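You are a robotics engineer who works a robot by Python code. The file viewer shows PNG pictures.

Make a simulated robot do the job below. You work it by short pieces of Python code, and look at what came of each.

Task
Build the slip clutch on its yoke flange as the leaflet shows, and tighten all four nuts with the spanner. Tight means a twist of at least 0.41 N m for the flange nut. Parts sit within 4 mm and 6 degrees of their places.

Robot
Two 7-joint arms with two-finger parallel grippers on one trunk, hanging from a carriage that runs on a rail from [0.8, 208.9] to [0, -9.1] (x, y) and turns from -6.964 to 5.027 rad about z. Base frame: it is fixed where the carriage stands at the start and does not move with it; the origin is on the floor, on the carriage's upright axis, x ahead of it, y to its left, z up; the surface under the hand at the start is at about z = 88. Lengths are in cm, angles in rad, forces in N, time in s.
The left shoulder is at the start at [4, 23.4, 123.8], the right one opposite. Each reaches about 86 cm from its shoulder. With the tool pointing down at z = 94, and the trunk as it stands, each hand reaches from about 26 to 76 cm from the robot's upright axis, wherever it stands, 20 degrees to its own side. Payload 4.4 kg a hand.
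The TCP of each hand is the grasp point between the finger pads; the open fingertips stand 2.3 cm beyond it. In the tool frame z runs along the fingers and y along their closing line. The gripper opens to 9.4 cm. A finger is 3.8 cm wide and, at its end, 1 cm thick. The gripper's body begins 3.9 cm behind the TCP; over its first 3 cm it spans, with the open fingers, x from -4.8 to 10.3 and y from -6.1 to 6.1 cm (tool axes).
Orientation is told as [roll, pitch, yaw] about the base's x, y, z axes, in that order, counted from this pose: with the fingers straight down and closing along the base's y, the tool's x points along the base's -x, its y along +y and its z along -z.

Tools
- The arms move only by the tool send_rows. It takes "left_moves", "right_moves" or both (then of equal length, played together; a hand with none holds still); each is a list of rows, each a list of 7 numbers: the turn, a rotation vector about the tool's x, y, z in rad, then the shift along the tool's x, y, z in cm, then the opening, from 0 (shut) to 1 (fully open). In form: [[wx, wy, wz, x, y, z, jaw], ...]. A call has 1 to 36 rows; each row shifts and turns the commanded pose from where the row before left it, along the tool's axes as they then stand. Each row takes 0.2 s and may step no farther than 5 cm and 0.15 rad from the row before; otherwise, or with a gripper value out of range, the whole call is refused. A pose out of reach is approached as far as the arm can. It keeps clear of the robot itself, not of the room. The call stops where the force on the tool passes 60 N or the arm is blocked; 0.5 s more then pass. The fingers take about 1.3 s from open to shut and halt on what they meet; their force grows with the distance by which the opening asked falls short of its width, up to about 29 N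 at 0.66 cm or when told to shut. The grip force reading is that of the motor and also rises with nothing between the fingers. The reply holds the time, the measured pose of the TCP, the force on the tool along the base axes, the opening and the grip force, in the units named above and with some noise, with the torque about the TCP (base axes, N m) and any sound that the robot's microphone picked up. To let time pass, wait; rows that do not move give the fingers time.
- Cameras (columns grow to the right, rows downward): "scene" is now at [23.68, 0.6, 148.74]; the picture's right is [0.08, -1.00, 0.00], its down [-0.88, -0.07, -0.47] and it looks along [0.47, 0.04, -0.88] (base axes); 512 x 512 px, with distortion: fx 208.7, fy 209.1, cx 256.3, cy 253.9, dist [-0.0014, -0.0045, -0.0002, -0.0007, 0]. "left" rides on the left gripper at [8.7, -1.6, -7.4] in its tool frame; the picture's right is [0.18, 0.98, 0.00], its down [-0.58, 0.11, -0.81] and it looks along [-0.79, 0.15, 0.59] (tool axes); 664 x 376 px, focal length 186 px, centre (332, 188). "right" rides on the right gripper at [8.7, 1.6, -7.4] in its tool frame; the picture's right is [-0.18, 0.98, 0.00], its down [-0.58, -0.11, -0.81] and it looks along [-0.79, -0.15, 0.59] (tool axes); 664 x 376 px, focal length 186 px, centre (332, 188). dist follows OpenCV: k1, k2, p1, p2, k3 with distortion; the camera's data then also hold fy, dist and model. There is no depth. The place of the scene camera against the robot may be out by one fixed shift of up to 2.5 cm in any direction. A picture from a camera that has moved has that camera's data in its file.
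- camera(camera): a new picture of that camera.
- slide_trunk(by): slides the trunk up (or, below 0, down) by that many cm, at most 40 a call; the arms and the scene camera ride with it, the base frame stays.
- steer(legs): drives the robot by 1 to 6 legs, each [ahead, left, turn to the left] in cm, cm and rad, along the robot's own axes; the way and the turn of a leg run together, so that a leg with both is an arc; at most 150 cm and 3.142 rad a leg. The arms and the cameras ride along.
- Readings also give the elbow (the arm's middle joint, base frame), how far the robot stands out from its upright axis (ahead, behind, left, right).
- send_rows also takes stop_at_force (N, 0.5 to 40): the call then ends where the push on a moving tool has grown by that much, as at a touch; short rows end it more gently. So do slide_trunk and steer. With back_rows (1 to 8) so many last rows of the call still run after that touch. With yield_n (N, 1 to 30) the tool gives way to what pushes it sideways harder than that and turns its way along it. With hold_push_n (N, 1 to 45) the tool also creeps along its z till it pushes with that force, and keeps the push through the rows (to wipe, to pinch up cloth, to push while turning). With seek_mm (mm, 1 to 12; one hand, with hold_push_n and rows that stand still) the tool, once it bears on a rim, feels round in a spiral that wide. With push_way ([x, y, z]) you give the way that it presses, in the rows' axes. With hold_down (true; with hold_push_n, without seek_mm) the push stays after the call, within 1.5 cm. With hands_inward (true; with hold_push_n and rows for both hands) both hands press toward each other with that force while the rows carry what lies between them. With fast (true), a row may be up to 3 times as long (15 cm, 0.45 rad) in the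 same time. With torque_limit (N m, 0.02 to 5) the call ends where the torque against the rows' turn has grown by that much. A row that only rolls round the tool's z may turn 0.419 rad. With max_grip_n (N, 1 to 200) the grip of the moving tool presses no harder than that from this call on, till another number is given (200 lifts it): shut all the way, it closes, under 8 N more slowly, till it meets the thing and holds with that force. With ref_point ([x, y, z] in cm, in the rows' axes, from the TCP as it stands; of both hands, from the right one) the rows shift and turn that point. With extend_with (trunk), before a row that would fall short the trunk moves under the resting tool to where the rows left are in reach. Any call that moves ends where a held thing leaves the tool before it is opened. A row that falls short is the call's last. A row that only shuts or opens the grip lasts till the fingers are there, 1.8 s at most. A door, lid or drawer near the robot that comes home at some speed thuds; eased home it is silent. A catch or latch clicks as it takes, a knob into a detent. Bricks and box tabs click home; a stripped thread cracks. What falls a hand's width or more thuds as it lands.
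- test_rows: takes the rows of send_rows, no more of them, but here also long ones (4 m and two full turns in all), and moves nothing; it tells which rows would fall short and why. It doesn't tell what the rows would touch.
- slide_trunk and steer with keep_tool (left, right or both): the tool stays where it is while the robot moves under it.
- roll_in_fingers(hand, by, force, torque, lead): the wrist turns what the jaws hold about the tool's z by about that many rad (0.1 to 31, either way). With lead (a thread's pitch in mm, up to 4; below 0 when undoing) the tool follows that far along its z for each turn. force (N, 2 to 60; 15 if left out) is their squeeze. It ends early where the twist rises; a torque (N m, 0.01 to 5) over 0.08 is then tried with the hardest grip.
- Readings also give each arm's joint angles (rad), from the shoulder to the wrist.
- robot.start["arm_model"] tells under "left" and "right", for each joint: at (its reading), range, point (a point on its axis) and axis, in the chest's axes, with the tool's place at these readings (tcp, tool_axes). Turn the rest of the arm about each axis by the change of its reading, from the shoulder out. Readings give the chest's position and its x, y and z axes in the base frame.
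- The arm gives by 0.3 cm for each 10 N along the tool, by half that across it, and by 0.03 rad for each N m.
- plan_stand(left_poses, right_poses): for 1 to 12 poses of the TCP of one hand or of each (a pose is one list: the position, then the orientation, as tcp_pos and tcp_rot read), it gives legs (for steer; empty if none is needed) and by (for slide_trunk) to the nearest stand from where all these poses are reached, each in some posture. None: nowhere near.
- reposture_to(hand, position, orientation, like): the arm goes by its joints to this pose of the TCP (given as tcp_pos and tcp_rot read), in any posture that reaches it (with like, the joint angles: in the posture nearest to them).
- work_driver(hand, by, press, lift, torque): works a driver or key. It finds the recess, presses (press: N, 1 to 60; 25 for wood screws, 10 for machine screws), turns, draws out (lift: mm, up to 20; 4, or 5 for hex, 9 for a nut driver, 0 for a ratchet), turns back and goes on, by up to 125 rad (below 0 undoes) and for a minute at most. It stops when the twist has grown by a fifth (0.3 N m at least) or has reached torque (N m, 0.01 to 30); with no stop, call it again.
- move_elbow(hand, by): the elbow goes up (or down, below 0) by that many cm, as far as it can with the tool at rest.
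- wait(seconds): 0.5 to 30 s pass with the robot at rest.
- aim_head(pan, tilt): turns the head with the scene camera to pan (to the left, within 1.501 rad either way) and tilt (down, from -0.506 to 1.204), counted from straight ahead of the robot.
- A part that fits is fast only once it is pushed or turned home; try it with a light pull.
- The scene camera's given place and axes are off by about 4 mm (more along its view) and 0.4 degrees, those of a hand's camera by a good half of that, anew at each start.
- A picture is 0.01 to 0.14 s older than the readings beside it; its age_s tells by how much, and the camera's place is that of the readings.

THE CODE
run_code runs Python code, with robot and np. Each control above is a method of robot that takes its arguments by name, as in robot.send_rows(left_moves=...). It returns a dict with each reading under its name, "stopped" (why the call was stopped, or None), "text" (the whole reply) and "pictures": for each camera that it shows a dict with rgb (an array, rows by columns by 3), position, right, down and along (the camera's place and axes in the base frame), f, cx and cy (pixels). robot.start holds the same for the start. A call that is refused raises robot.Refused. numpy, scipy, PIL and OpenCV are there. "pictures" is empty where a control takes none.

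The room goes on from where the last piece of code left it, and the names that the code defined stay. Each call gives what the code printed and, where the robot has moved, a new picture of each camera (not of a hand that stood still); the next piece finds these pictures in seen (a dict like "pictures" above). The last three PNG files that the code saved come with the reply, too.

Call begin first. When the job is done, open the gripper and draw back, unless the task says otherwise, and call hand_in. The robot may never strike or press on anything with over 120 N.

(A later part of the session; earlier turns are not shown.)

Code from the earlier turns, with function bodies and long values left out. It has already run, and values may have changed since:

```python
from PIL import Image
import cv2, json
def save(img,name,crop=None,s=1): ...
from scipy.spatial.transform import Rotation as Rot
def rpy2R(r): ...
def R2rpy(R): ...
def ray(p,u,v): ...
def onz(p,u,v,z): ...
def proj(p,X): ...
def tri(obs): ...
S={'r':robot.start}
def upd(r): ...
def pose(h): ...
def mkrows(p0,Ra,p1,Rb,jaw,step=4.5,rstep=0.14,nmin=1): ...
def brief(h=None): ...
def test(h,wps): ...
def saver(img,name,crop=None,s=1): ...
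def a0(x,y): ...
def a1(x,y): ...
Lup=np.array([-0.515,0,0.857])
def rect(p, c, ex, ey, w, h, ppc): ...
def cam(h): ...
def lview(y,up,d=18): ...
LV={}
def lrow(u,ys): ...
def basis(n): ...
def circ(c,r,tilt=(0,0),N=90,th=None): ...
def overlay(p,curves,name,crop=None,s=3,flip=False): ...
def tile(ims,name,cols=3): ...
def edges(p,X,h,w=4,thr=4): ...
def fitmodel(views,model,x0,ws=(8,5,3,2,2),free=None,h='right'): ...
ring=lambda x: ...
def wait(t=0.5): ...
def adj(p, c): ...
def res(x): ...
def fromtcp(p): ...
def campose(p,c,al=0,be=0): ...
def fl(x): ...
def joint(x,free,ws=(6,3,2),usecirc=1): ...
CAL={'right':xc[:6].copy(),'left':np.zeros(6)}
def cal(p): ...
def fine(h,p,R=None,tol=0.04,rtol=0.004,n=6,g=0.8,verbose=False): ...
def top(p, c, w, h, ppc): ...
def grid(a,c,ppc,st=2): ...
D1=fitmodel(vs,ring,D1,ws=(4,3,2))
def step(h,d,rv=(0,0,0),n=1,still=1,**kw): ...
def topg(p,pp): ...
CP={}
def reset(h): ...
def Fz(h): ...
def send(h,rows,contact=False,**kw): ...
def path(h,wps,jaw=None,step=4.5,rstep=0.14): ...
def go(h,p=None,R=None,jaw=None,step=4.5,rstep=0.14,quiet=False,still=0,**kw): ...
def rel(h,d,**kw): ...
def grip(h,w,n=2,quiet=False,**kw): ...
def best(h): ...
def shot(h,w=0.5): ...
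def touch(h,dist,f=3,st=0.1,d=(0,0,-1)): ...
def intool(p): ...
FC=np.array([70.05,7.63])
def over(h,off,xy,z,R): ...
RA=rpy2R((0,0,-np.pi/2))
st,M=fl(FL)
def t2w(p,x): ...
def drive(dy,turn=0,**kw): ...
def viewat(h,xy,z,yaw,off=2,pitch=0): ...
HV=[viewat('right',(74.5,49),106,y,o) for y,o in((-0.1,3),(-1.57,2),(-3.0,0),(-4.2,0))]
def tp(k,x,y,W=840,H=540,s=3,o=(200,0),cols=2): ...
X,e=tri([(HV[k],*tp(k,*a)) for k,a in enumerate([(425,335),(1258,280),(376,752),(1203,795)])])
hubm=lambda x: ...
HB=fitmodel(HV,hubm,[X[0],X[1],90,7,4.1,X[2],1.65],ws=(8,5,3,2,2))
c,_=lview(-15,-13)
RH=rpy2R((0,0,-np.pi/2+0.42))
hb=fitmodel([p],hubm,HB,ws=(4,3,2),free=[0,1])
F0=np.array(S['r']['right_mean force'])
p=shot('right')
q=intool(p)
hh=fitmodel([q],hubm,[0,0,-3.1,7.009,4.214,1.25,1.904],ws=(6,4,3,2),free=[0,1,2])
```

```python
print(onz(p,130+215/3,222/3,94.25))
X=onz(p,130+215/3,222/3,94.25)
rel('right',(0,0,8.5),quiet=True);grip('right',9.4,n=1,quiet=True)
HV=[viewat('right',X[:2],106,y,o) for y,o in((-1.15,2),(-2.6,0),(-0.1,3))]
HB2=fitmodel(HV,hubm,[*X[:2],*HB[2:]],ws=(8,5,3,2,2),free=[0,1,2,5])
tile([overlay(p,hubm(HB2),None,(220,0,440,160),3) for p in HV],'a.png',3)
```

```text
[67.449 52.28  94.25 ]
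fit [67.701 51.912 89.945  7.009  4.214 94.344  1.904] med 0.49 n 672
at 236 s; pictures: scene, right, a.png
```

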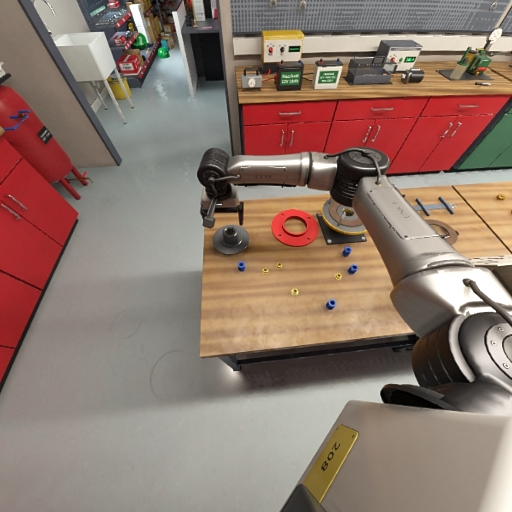

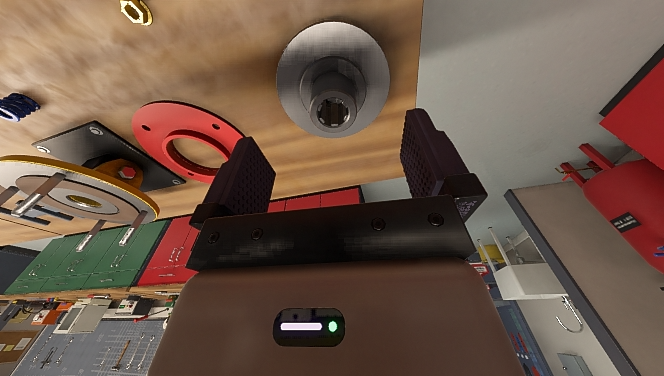

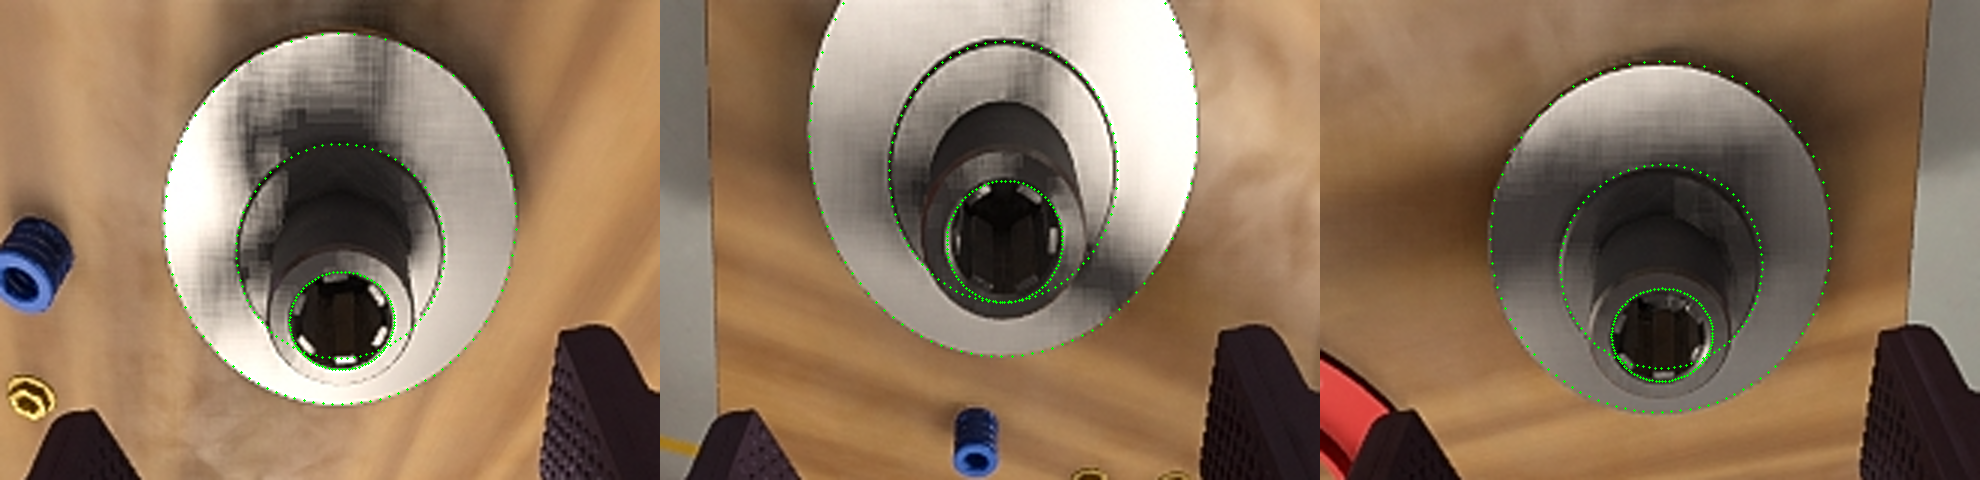

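```python
go('right',(67.7,51.9,99),RH,jaw=7.4/9.4,quiet=True)
p1=shot('right');hb=fitmodel([p1],hubm,HB2,ws=(4,3,2),free=[0,1])
a=overlay(p1,hubm(HB2),None,(200,0,460,200),3)
save(top(HV[0],(*HB2[:2],HB2[5]),7,7,100),'c.png')
Image.fromarray(a).save('a.png')
```

```text
fit [67.68  51.876 89.945  7.009  4.214 94.344  1.904] med 0.27 n 220
at 238 s; pictures: scene, right, c.png, a.png
```

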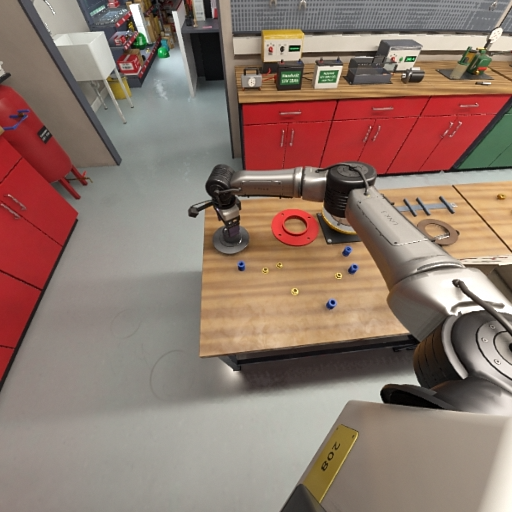

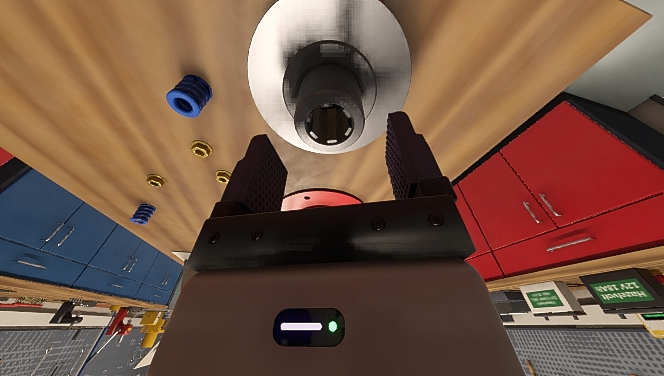

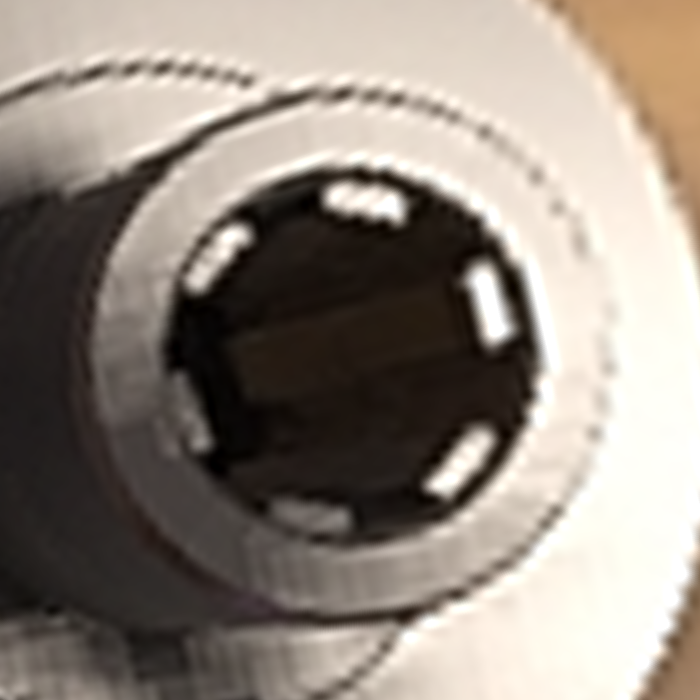

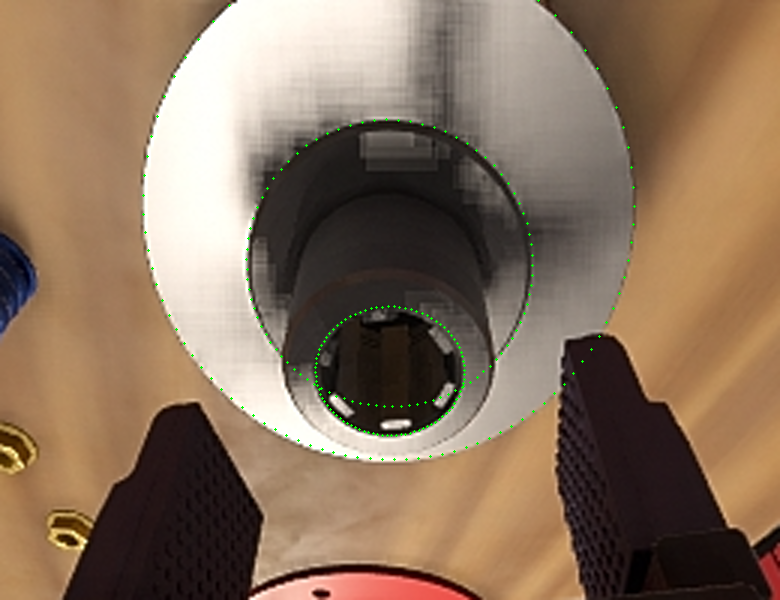

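```python
RH=rpy2R((0,0,-np.pi/2+0.367))
go('right',(67.69,51.88,93.1),RH,step=0.6,stop_at_force=4)
p1=shot('right');hb=fitmodel([p1],hubm,HB2,ws=(4,3,2),free=[0,1])
a=overlay(p1,hubm(HB2),None,(200,0,460,220),3)
assert np.linalg.norm(hb[:2]-HB2[:2])<0.25
F0=np.array(S['r']['right_mean force'])
grip('right',0,n=3)
assert S['r']['right_width']>4
rel('right',(0,0,1.5),step=0.4,contact=True)
rel('right',(0,0,3),step=1,contact=True);wait(1);print(np.array(S['r']['right_mean force'])-F0,CP['right'][0])
p=shot('right');q=intool(p)
hh=fitmodel([q],hubm,[0,0,-3.15,7.009,4.214,1.2,1.904],ws=(6,4,3,2),free=[0,1,2,5])
tile([a,overlay(q,hubm(hh),None,(200,0,460,220),3)],'a.png');
```

```text
right p [67.73 51.76 93.22] r [ 0.005 -0.003 -1.2  ] F [-0.5, -0.3, -0.9] T [0.01, 0.01, 0.0] w 7.39 g 0.0 q [ 1.23  0.74 -1.53  1.26 -1.77  1.31 -0.71] t 241.1 
fit [67.581 51.921 89.945  7.009  4.214 94.344  1.904] med 0.58 n 116
right p [67.75 51.75 93.2 ] r [ 0.002  0.    -1.204] F [-0.5, -0.2, 0.8] T [0.0, 0.0, 0.02] w 5.39 g 28.9 q [ 1.23  0.74 -1.53  1.26 -1.76  1.31 -0.71] t 243.0 
right p [67.75 51.93 94.65] r [ 0.     0.    -1.204] F [0.3, -0.2, -12.7] T [-0.03, -0.02, -0.01] w 5.39 g 29.0 q [ 1.25  0.74 -1.52  1.27 -1.75  1.34 -0.7 ] t 245.0 
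right p [67.77 51.99 97.66] r [ 0.     0.    -1.204] F [-0.5, 0.6, -13.3] T [-0.03, 0.05, 0.0] w 5.39 g 28.8 q [ 1.29  0.76 -1.51  1.32 -1.74  1.39 -0.69] t 246.1 
[  0.3   -0.01 -12.61] [67.698 51.856 97.624]
fit [-0.183 -0.035 -2.906  7.009  4.214  1.114  1.904] med 0.32 n 143
at 248 s; pictures: scene, right, a.png
```

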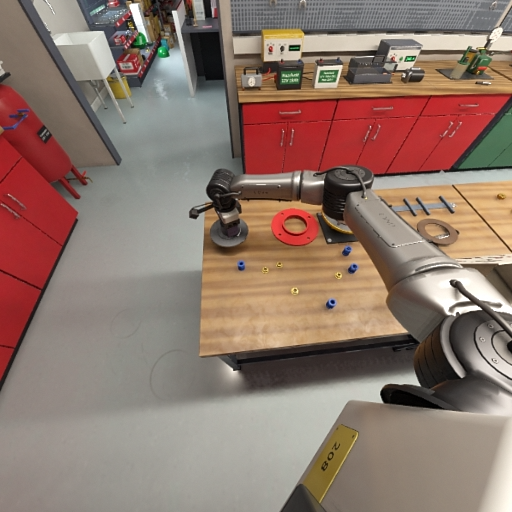

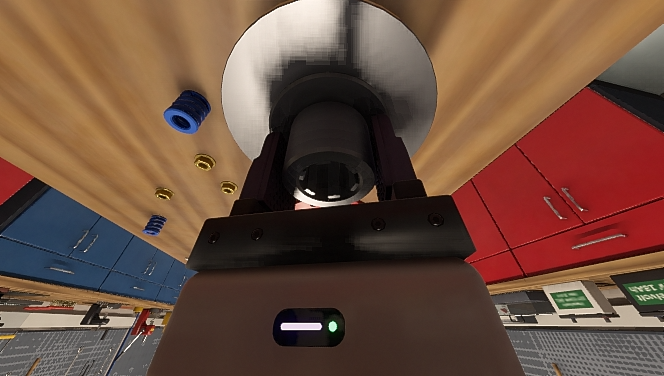

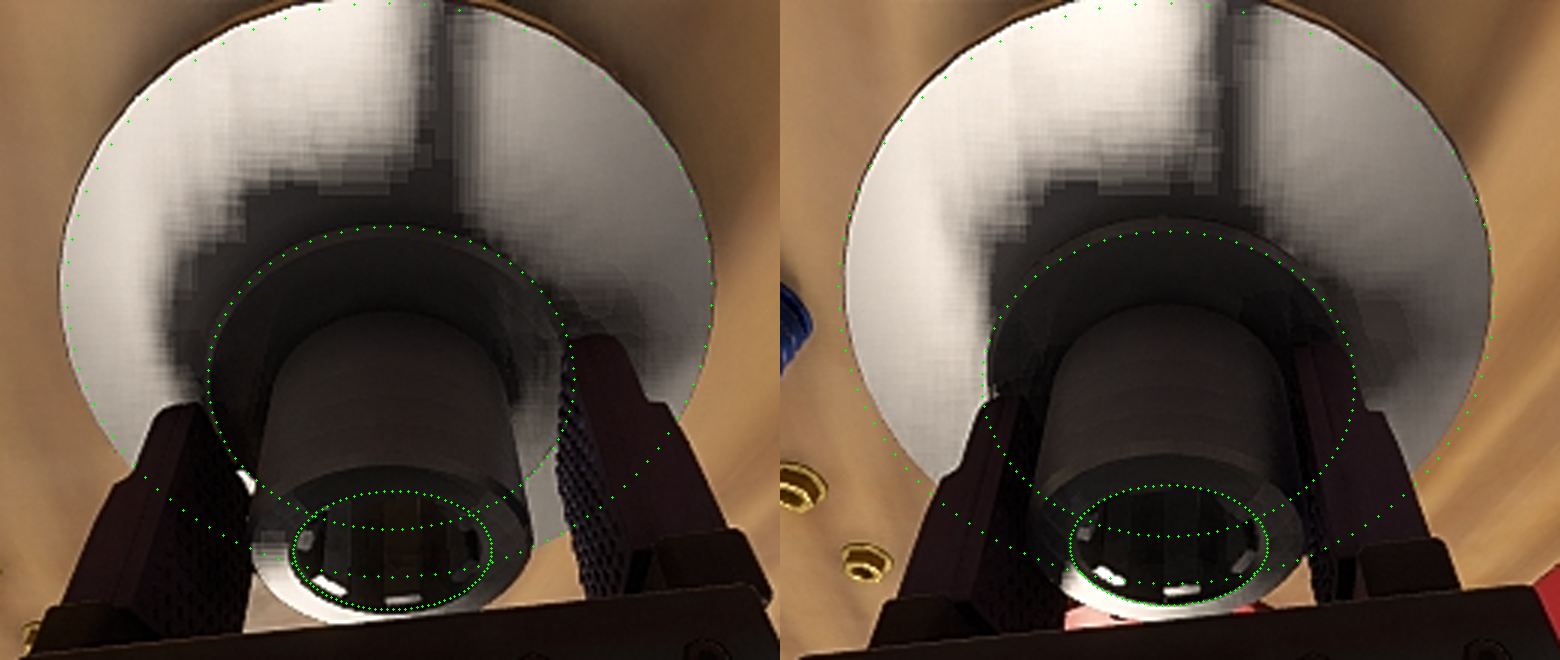

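```python
hubt=lambda x:[circ(x[:3],7.0,x[3:5]),circ(np.array(x[:3])+4.35*np.array([x[3],x[4],1]),1.904,x[3:5])]
hh=fitmodel([q],hubt,[-0.2,-0.03,-3.1,0,0],ws=(8,6,4,3,2),free=[0,1,2])
hh2=fitmodel([q],hubt,hh,ws=(4,3,2))
h0=fitmodel([intool(p1)],hubt,[-0.1,-0.03,-3.1,0,0],ws=(8,6,4,3,2),free=[0,1,2])
a=overlay(q,hubt(hh),None,(200,0,460,220),3)
rel('right',(0,0,13.5),step=2,contact=True)
go('right',(70.05,7.63,111),RA,step=2,contact=True)
p=shot('right')
tile([a,overlay(p,[st,M[0],M[1]],None,(200,0,460,220),3)],'a.png');
```

```text
fit [-0.249 -0.012 -3.197  0.     0.   ] med 0.27 n 109
fit [-0.247 -0.003 -3.2    0.    -0.009] med 0.26 n 113
fit [-0.211 -0.011 -2.995  0.     0.   ] med 0.25 n 98
right p [ 67.76  52.07 111.19] r [ 0.     0.    -1.204] F [-0.1, 0.1, -12.5] T [0.0, -0.02, -0.02] w 5.39 g 29.1 q [ 1.48  0.8  -1.44  1.4  -1.65  1.63 -0.65] t 249.4 
right p [ 70.14   7.91 111.08] r [ 0.003 -0.001 -1.571] F [-0.2, 0.2, -12.9] T [-0.05, 0.01, -0.01] w 5.39 g 28.9 q [ 1.29  1.69 -1.36  1.56 -1.54  1.5  -1.01] t 254.4
at 255 s; pictures: scene, right, a.png
```

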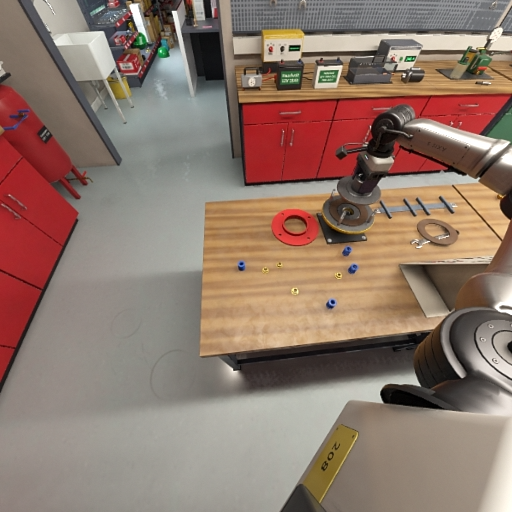

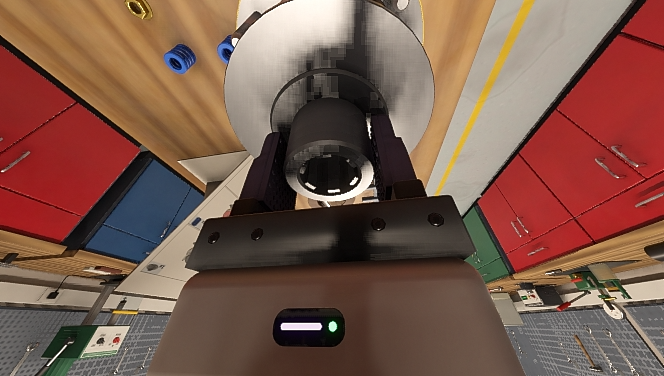

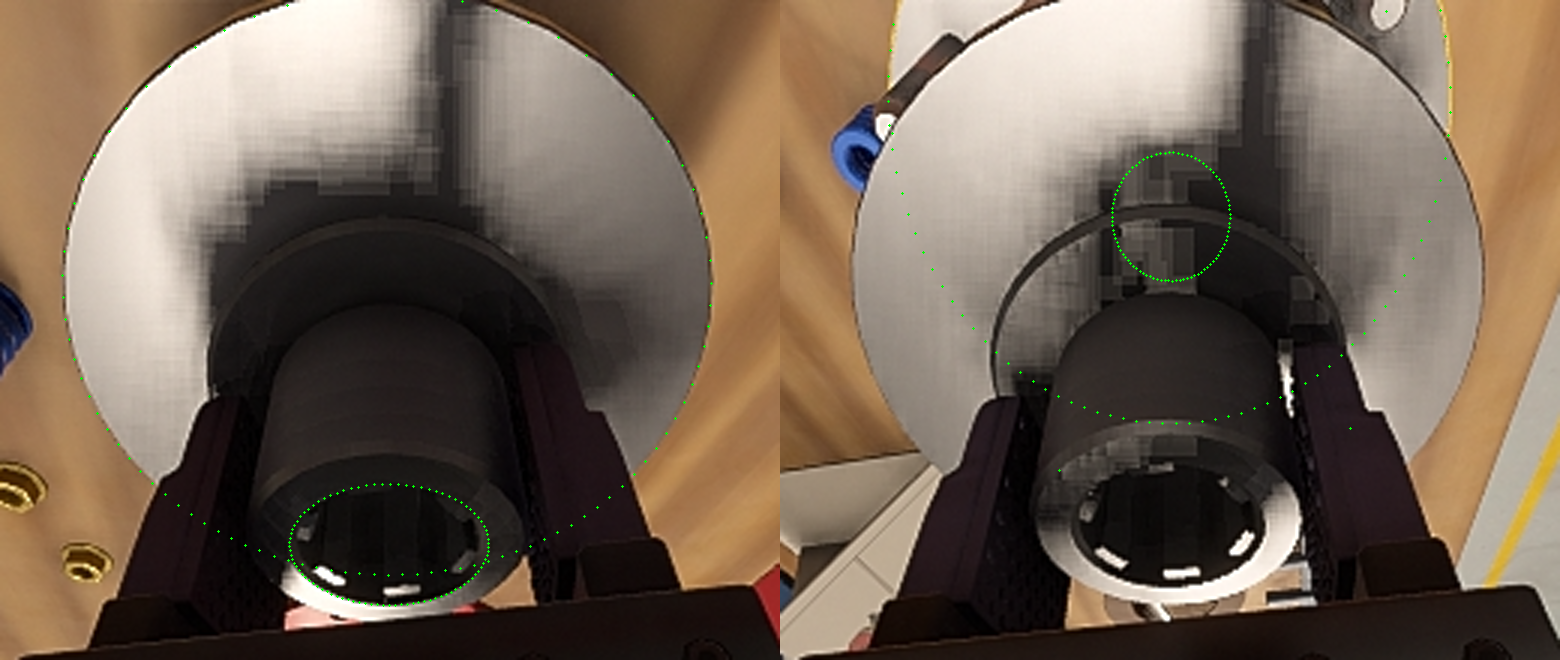

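```python
q=intool(p)
hh=fitmodel([q],hubt,[-0.25,-0.01,-3.6,0,0],ws=(8,6,4,3,2),free=[0,1,2])
off=np.array([-hh[0]-0.1,hh[1],0])
go('right',over('right',off,FC,107.5,RA),RA,step=1.5,contact=True,quiet=True)
go('right',over('right',off,FC,103.2,RA),RA,step=0.5,stop_at_force=5,contact=True)
if not S['r']['stopped']:
    touch('right',2.8,f=6,st=0.15)
p=shot('right',0);q=intool(p)
hh=fitmodel([q],hubt,hh-[0,0,0.2,0,0],ws=(8,6,4,3,2),free=[0,1,2]);print(t2w(p,hh))
overlay(p,[st,M[0],circ(t2w(p,hh),7)],'a.png',(130,0,530,220),3);
```

```text
fit [-0.243 -0.061 -3.683  0.     0.   ] med 0.29 n 127
right p [ 69.88   7.43 103.17] r [ 0.003 -0.001 -1.571] F [-0.1, -0.1, -13.6] T [-0.03, 0.09, -0.01] w 5.39 g 29.6 q [ 1.18  1.66 -1.47  1.53 -1.52  1.28 -1.02] t 258.8 
right p [ 70.04   7.51 101.72] r [-0.001 -0.001 -1.573] F [1.1, 1.6, -10.2] T [-0.07, -0.16, -0.04] w 5.39 g 29.2 q [ 1.15  1.65 -1.49  1.52 -1.52  1.24 -1.02] t 261.8 STOP stopped in row 12 (right hand): the force on the tool changed by as much as was asked; the commanded pose now lies on the row's line, as far along as the tool got
right p [ 70.02   7.52 101.73] r [ 0.001 -0.001 -1.571] F [2.9, 1.6, -11.2] T [-0.03, -0.03, 0.0] w 5.37 g 29.1 q [ 1.15  1.65 -1.49  1.52 -1.52  1.24 -1.02] t 262.4 
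fit [-0.231 -0.039 -4.108  0.     0.   ] med 0.27 n 127
[69.991  7.742 97.617]
at 262 s; pictures: scene, right, a.png
```

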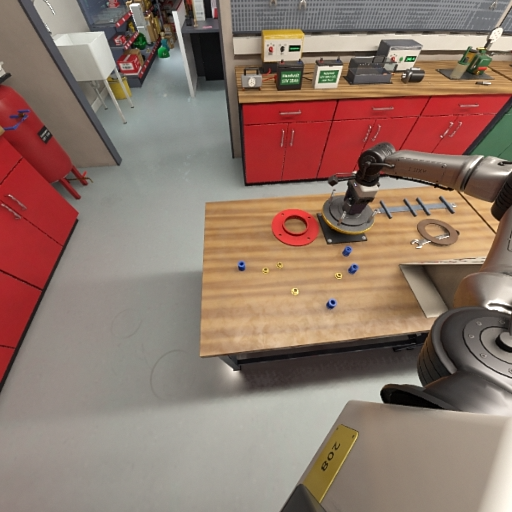

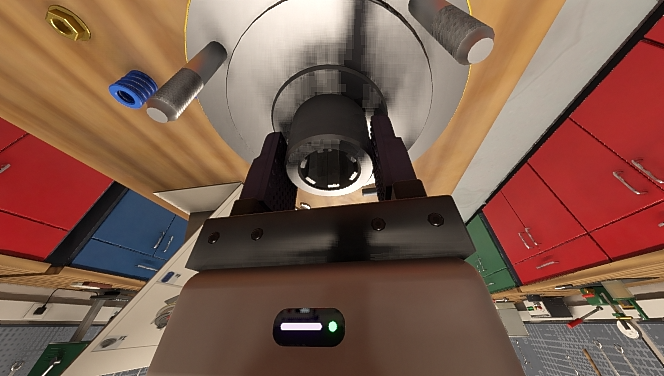

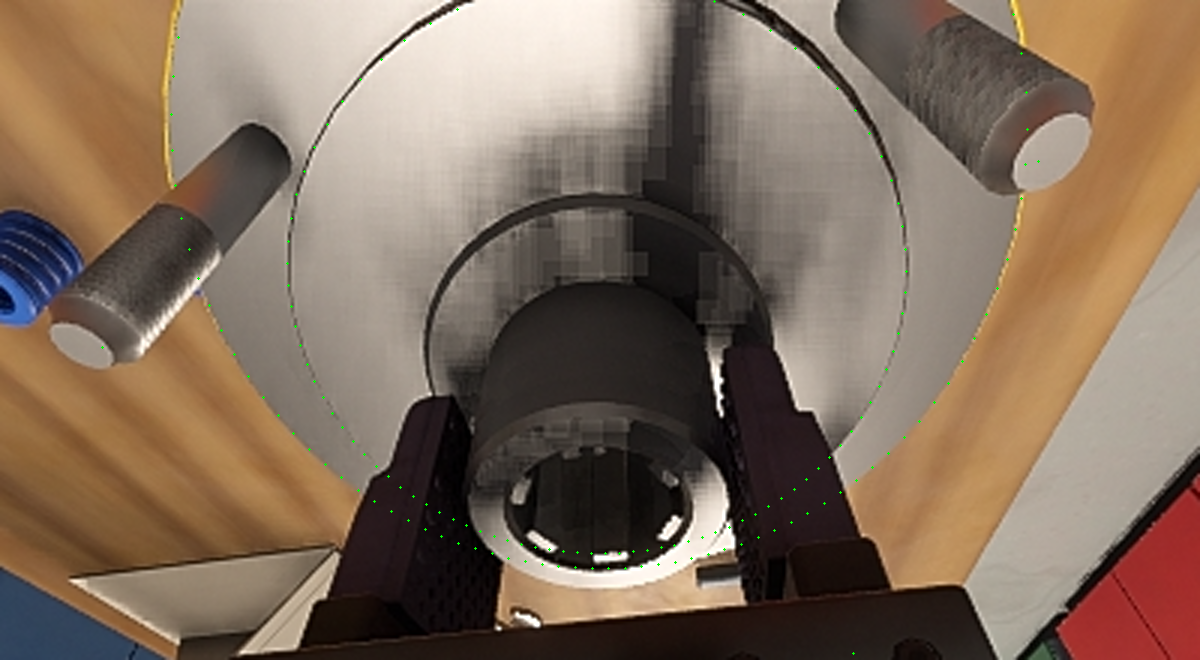

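```python
rel('right',(0,0,-0.35),step=0.1,contact=True);wait(0.5);brief('right')
grip('right',7.0,n=3)
rel('right',(0,0,8),step=1.5,quiet=True);grip('right',9.4,n=1,quiet=True)
HV=[viewat('right',FC,111,y,o) for y,o in((-1.57,3),(-3.1,1),(-0.1,3))]
H3=fitmodel(HV,hubt,[*FC,97.6,0,0],ws=(5,3,2,2))
FO=fitmodel(HV,lambda x:[circ(x[:3],x[3])],[*FC,96.4,9.53],ws=(4,3,2,2))
tile([overlay(p,hubt(H3)+[st],None,(220,0,440,180),3) for p in HV],'a.png',3)
```

```text
right p [ 70.06   7.5  101.72] r [-0.001 -0.001 -1.573] F [-5.9, 2.5, -0.3] T [-0.03, -0.08, 0.05] w 5.37 g 28.8 q [ 1.15  1.65 -1.49  1.51 -1.52  1.24 -1.03] t 263.3 
right p [ 70.06   7.51 101.73] r [-0.001  0.001 -1.573] F [-2.5, 3.5, -1.9] T [0.02, 0.71, -0.05] w 5.42 g 29.3 q [ 1.15  1.65 -1.49  1.51 -1.52  1.24 -1.03] t 263.8 
right p [ 70.03   7.48 101.74] r [-0.001 -0.001 -1.573] F [0.0, -0.6, -1.5] T [0.03, -0.01, -0.03] w 6.99 g 0.0 q [ 1.15  1.65 -1.49  1.52 -1.52  1.24 -1.02] t 266.0 
fit [70.035  7.622 97.529 -0.     0.004] med 0.34 n 455
fit [70.013  7.638 96.447  9.547] med 0.26 n 197
at 278 s; pictures: scene, right, a.png
```

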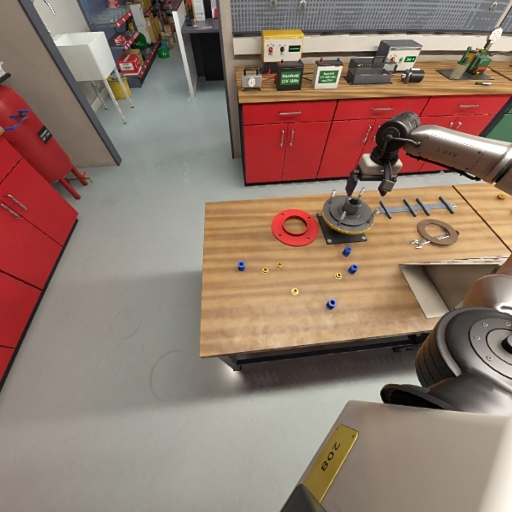

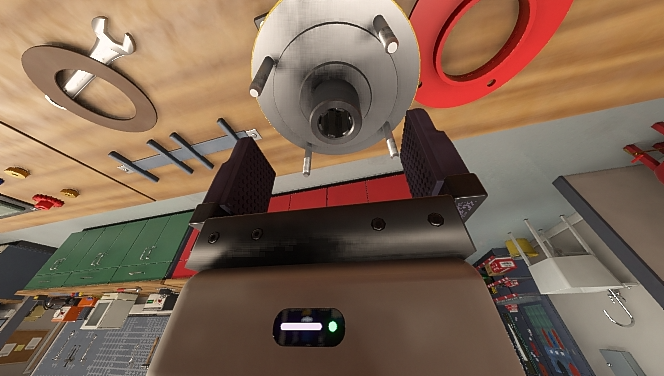

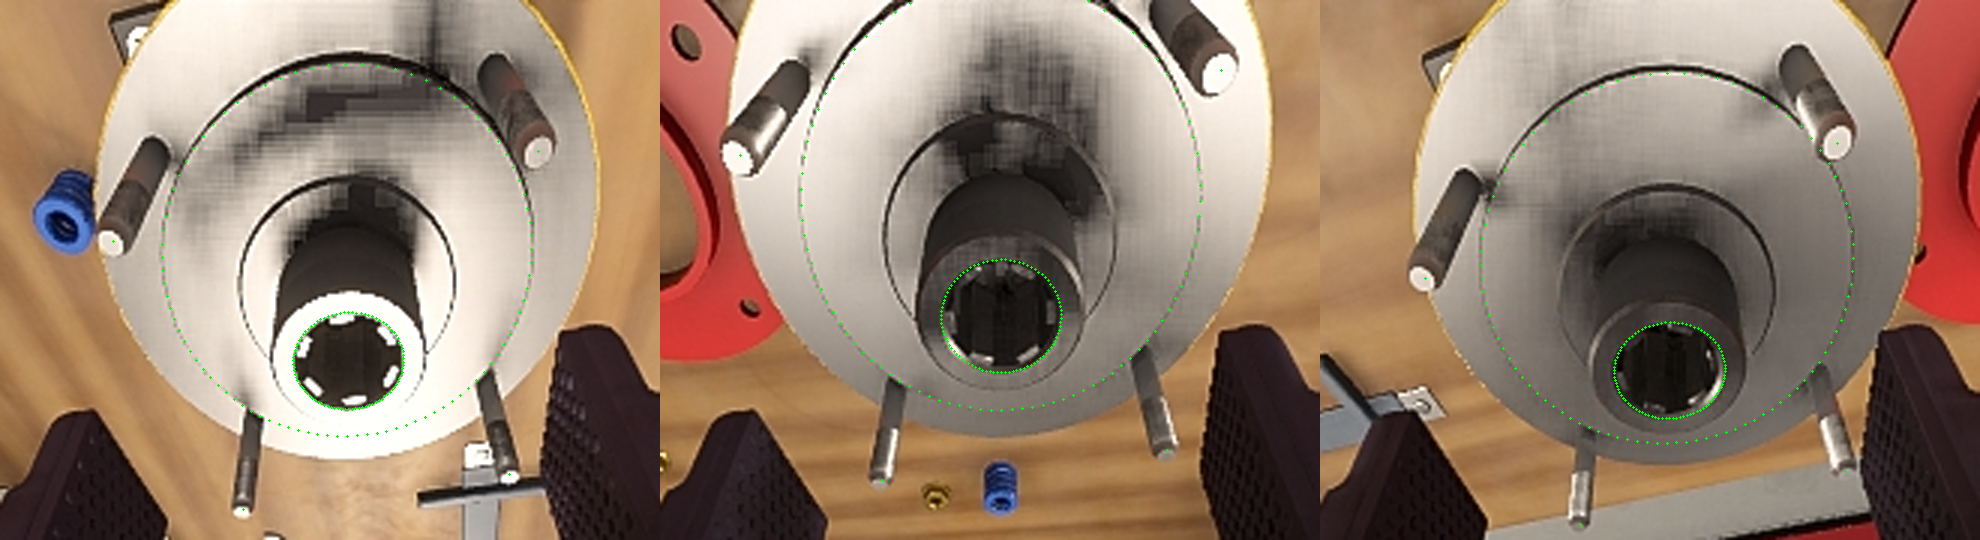

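```python
p=HV[0];q=dict(p);R=p['R']
q['position']=R.T@(p['position']-p['tcp'])
for k in('right','down','along'): q[k]=R.T@p[k]
a=rect(q,(1.9,0,-1),[0,1,0],[0,0,1],16,8,80)
for y in np.arange(-8,8.1,0.5):
    u=int(640+y*80);cv2.line(a,(u,0),(u,640),(0,255,0) if y%1==0 else (0,90,0),1)
    if y%1==0: cv2.putText(a,str(int(y)),(u+2,12),0,.4,(255,255,0),1)
for z in range(-5,4):
    v=int(320+(z+1)*80);cv2.line(a,(0,v),(1280,v),(0,160,0),1);cv2.putText(a,str(z),(2,v-2),0,.4,(255,255,0),1)
a=np.clip(255*(a/255.)**0.6,0,255).astype(np.uint8)
Image.fromarray(a).save('a.png');print(p['w'])
```

```text
9.39
at 278 s; pictures: a.png
```

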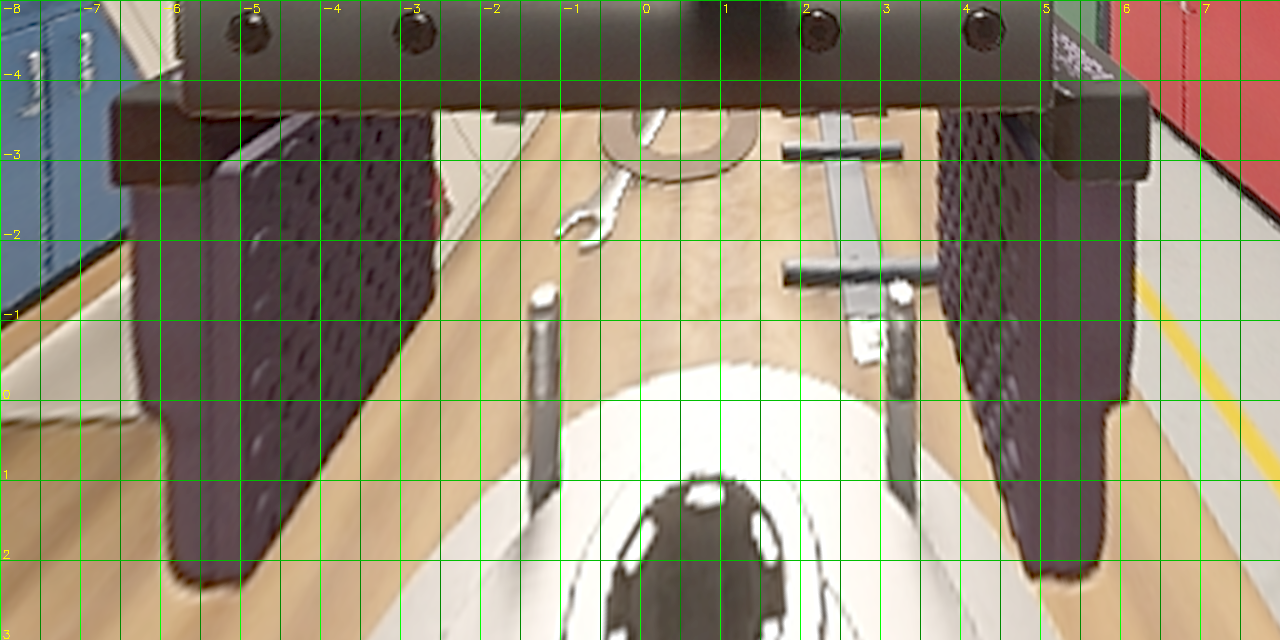

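```python
CAL['right'][1]+=0.05
go('right',(66,20,116),RA,quiet=True)
drive(-34,-0.1)
upd(robot.aim_head(pan=-0.55,tilt=1.0));
print(S['r']['right_elbow'])
go('right',(66,-28,110),RA,quiet=True)
vs=[viewat('right',(63.2,-29.2),103,y,o) for y,o in((-1.57,2),(-2.44,0),(-3.6,-1))]
D1=fitmodel(vs,ring,[*D1[:5],7.0,4.285],ws=(5,3,2,2),free=range(5))
tile([overlay(p,ring(D1),None,(220,0,440,180),3) for p in vs],'a.png',3);print(S['r']['right_elbow'])
```

```text
None [-0.11, 4.51, 0.582]
left p [ 25.09  55.97 128.65] r [0.    0.    0.588] F [0.2, 0.8, -0.3] T [0.04, 0.01, 0.0] w 9.39 g 0.1 q [ 1.62  0.89 -1.16  1.8  -1.43  2.   -2.19] t 284.0 
right p [ 63.63 -20.49 116.21] r [ 0.004  0.002 -1.671] F [-0.3, 0.3, 1.0] T [-0.02, 0.0, 0.02] w 9.39 g 0.2 q [ 1.24  1.58 -1.12  1.82 -1.54  1.68 -0.64] t 284.0 
[39.34, -42.18, 128.48]
fit [ 63.14  -29.236  89.145   0.095   0.067   7.      4.285] med 0.26 n 449
[35.54, -44.32, 129.95]
at 292 s; pictures: scene, right, left, a.png
```

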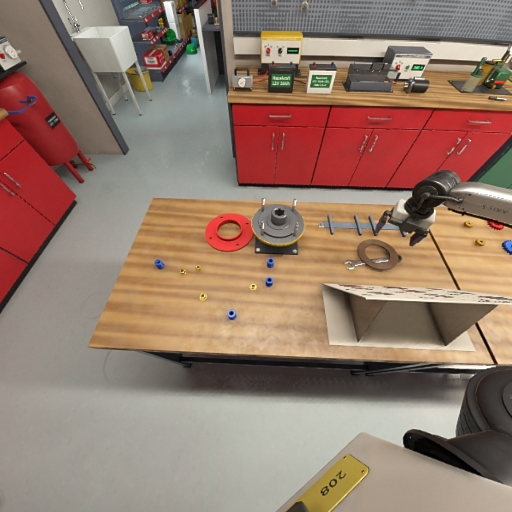

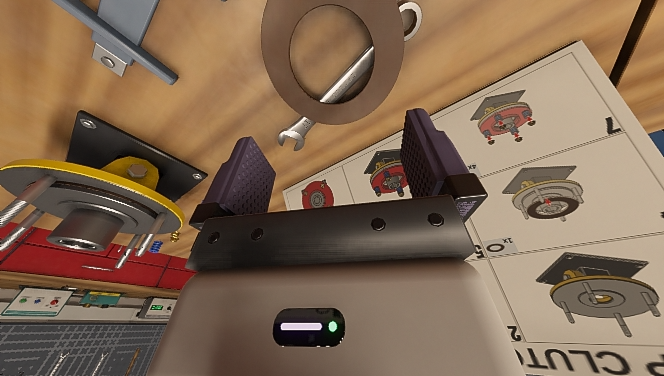

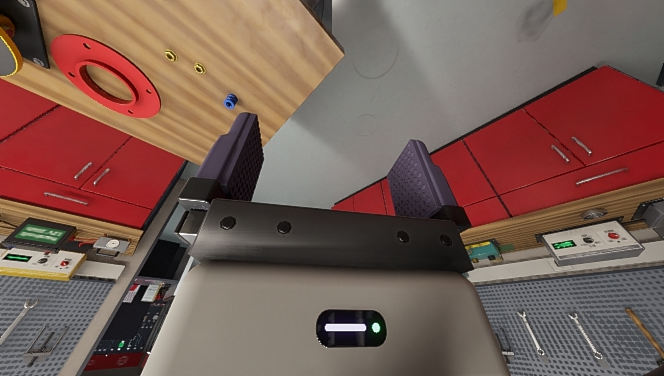

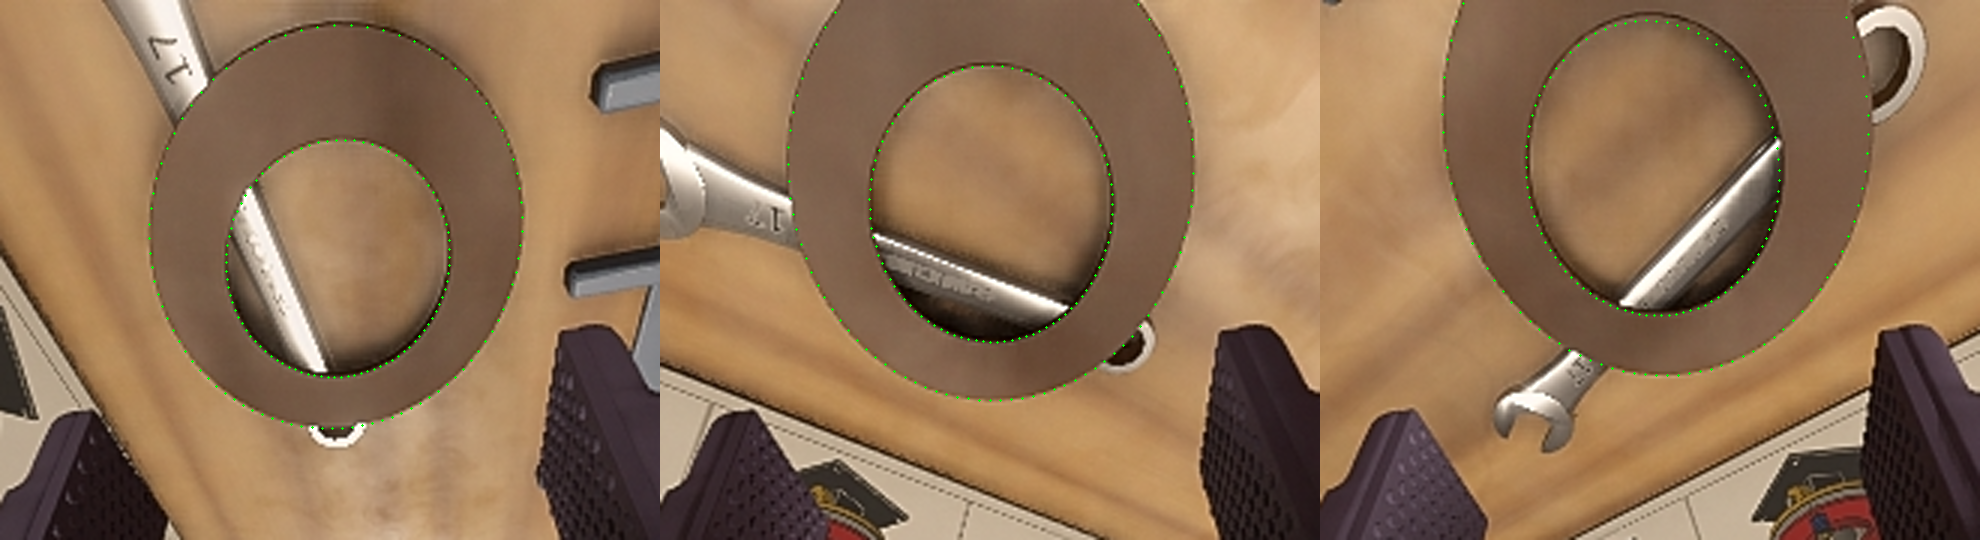

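```python
upd(robot.slide_trunk(by=4));wait();reset('right');reset('left')
n=np.array([D1[3],D1[4],1]);n/=np.linalg.norm(n)
ph=np.radians(-55);ey=np.array([np.cos(ph),np.sin(ph),0]);ey-=n*(ey@n);ey/=np.linalg.norm(ey)
RG=np.stack([np.cross(ey,-n),ey,-n],1);print(R2rpy(RG))
G=D1[:3]+ey*5.42+n*1.75
go('right',G+n*6,RG,jaw=4.5/9.4,step=2,quiet=True)
go('right',G+n*2,RG,step=1);print(S['r']['right_elbow'])
p=shot('right');d=fitmodel([intool(p)],ring,[0,-5.42,-3.75,0,0,7,4.285],ws=(5,3,2),free=range(5))
overlay(intool(p),ring(d),'a.png',(80,0,480,220),3);
```

```text
[ 0.    -0.116 -2.531]
right p [ 66.63 -33.29  93.07] r [ 0.002 -0.122 -2.536] F [-0.6, -0.4, -0.4] T [0.01, -0.04, 0.0] w 4.5 g 0.0 q [ 0.9   1.44 -1.52  1.27 -1.49  1.08 -0.21] t 297.4 
[42.12, -39.71, 127.43]
fit [-0.158 -5.394 -3.793  0.013  0.005  7.     4.285] med 0.26 n 142
at 298 s; pictures: scene, right, left, a.png
```

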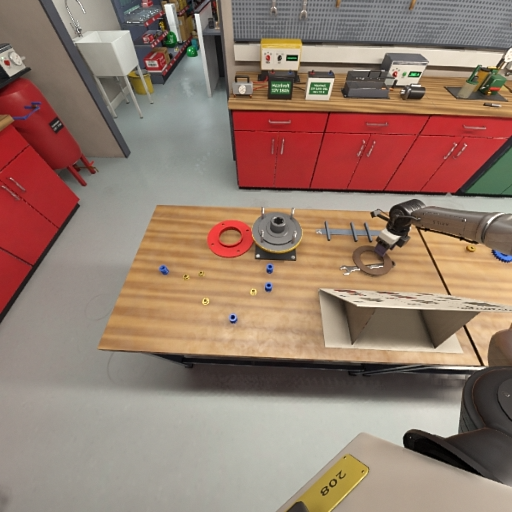

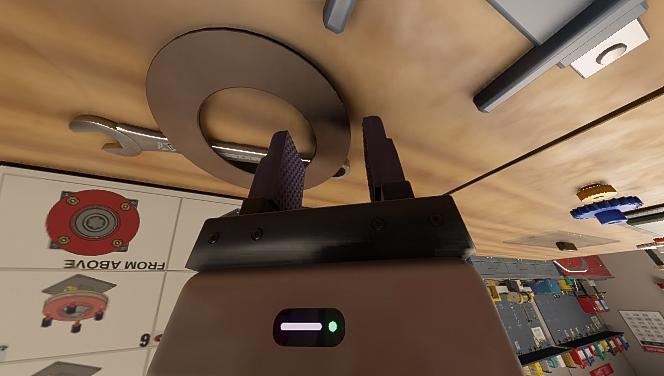

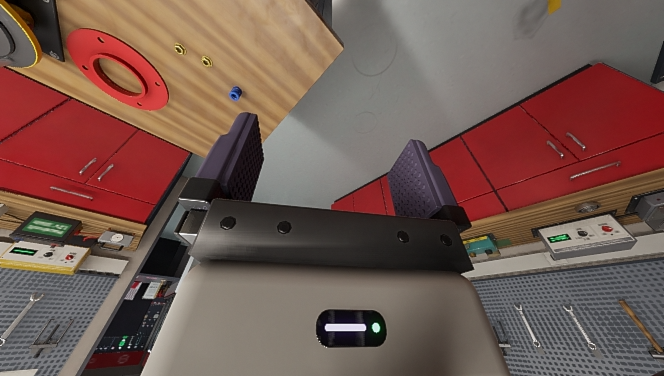

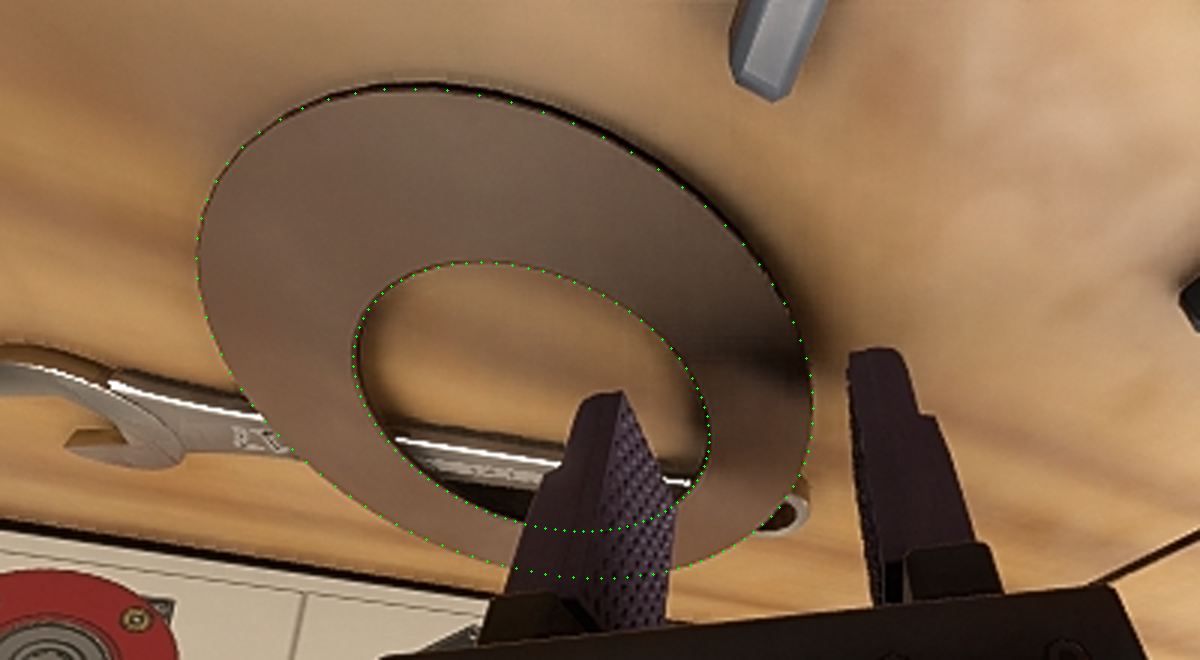

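```python
go('right',G-n*0.05+RG[:,0]*0.1,RG,step=0.25,stop_at_force=3)
p=shot('right');d=fitmodel([intool(p)],ring,[0,-5.42,-1.75,0,0,7,4.285],ws=(5,3,2),free=range(5))
assert abs(d[1]+5.42)<0.3 and d[2]>-1.95
grip('right',0,n=3,max_grip_n=18)
assert S['r']['right_width']>2.8
rel('right',(0,0,1.5),step=0.4,quiet=True)
rel('right',(0,0,3),step=1)
p=shot('right');dh=fitmodel([intool(p)],ring,d,ws=(5,3,2),free=range(5))
overlay(intool(p),ring(dh),'a.png',(80,0,480,220),3);
```

```text
right p [ 66.68 -33.73  90.68] r [ 0.004 -0.12  -2.536] F [0.3, -0.3, -0.1] T [0.01, -0.01, -0.01] w 4.5 g 0.1 q [ 0.87  1.4  -1.53  1.22 -1.48  1.04 -0.23] t 300.0 
fit [-0.083 -5.576 -1.536  0.016  0.005  7.     4.285] med 0.44 n 124
right p [ 66.69 -33.74  90.7 ] r [ 0.004 -0.122 -2.536] F [0.9, -0.3, 0.2] T [-0.02, 0.01, -0.02] w 3.05 g 16.9 q [ 0.87  1.4  -1.53  1.22 -1.48  1.04 -0.23] t 302.1 
right p [ 66.64 -33.52  95.3 ] r [ 0.    -0.118 -2.535] F [0.8, 0.1, -1.7] T [-0.01, -0.01, 0.01] w 3.05 g 16.7 q [ 0.92  1.47 -1.48  1.31 -1.5   1.13 -0.2 ] t 304.5 
fit [-0.259 -5.36  -1.591  0.016  0.009  7.     4.285] med 0.36 n 122
at 305 s; pictures: scene, right, a.png
```

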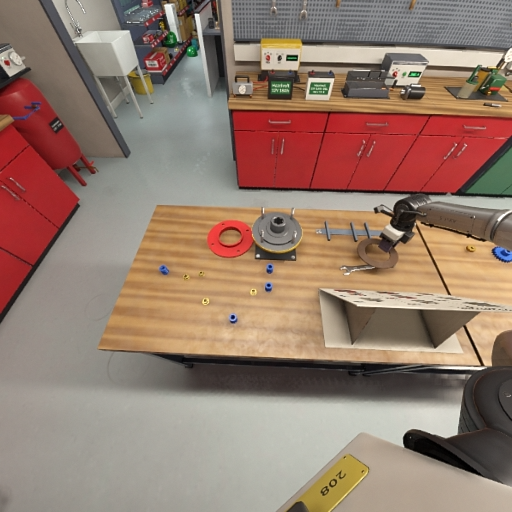

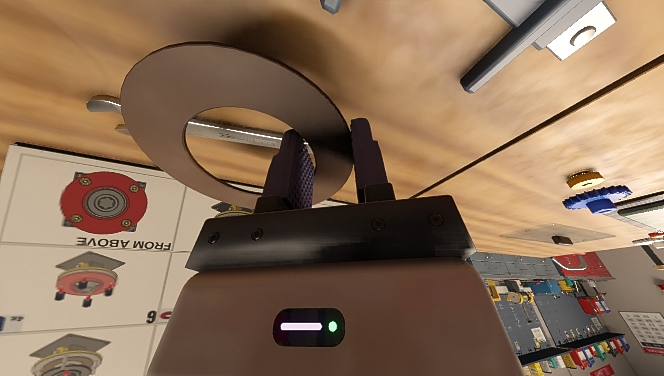

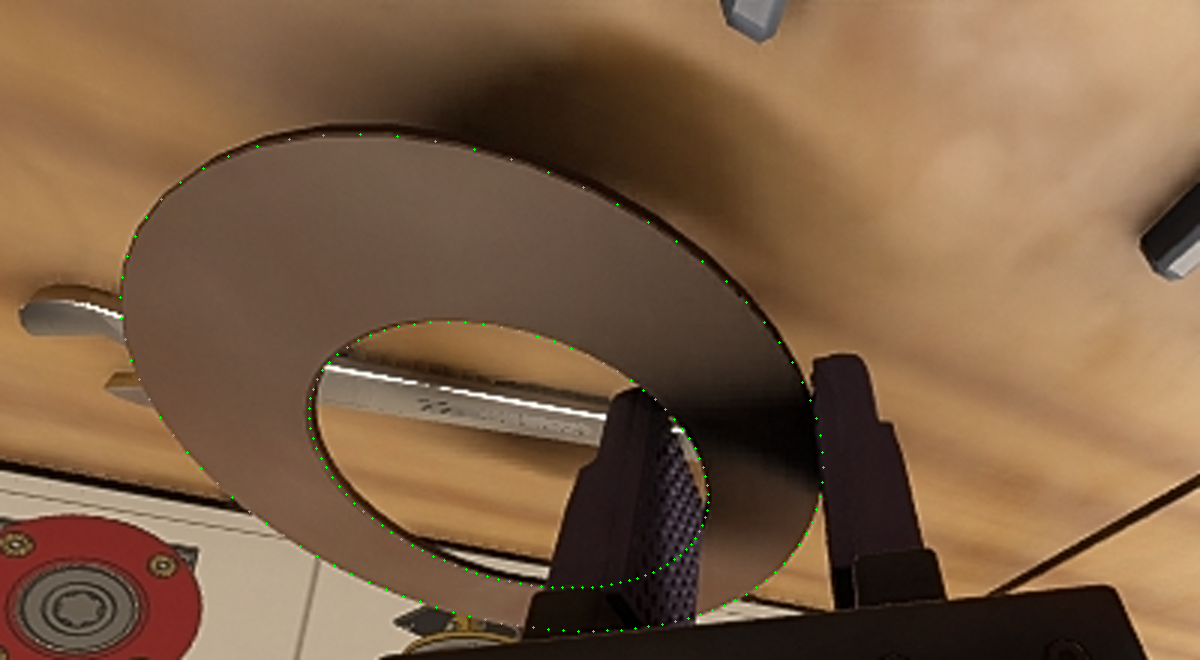

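```python
rel('right',(0,0,14),step=2,quiet=True)
RB=Rot.from_rotvec([0.105,0,0]).as_matrix()@rpy2R((0,0,-np.pi))
HC=np.array([70.04,7.62])
offd=np.array([0.26,-5.36,1.6])
go('right',over('right',offd,HC+[0,-0.3],109,RB),RB,step=2.5,quiet=True)
go('right',over('right',offd,HC+[0,-0.3],105.4,RB),RB,step=1)
p=shot('right');dh=fitmodel([intool(p)],ring,dh,ws=(4,3,2),free=range(5));print(t2w(p,dh))
overlay(p,hubt(H3)+[st],'a.png',(80,0,480,220),3);
```

```text
right p [ 69.6    1.77 105.33] r [-0.105  0.    -3.136] F [0.1, 0.2, -0.6] T [-0.04, 0.02, 0.01] w 3.05 g 16.5 q [ 1.18  1.02 -1.29  1.49 -1.71  1.41  1.02] t 311.5 
fit [-0.247 -5.366 -1.521  0.013  0.011  7.     4.285] med 0.35 n 116
[ 69.89    7.297 104.417]
at 312 s; pictures: scene, right, a.png
```

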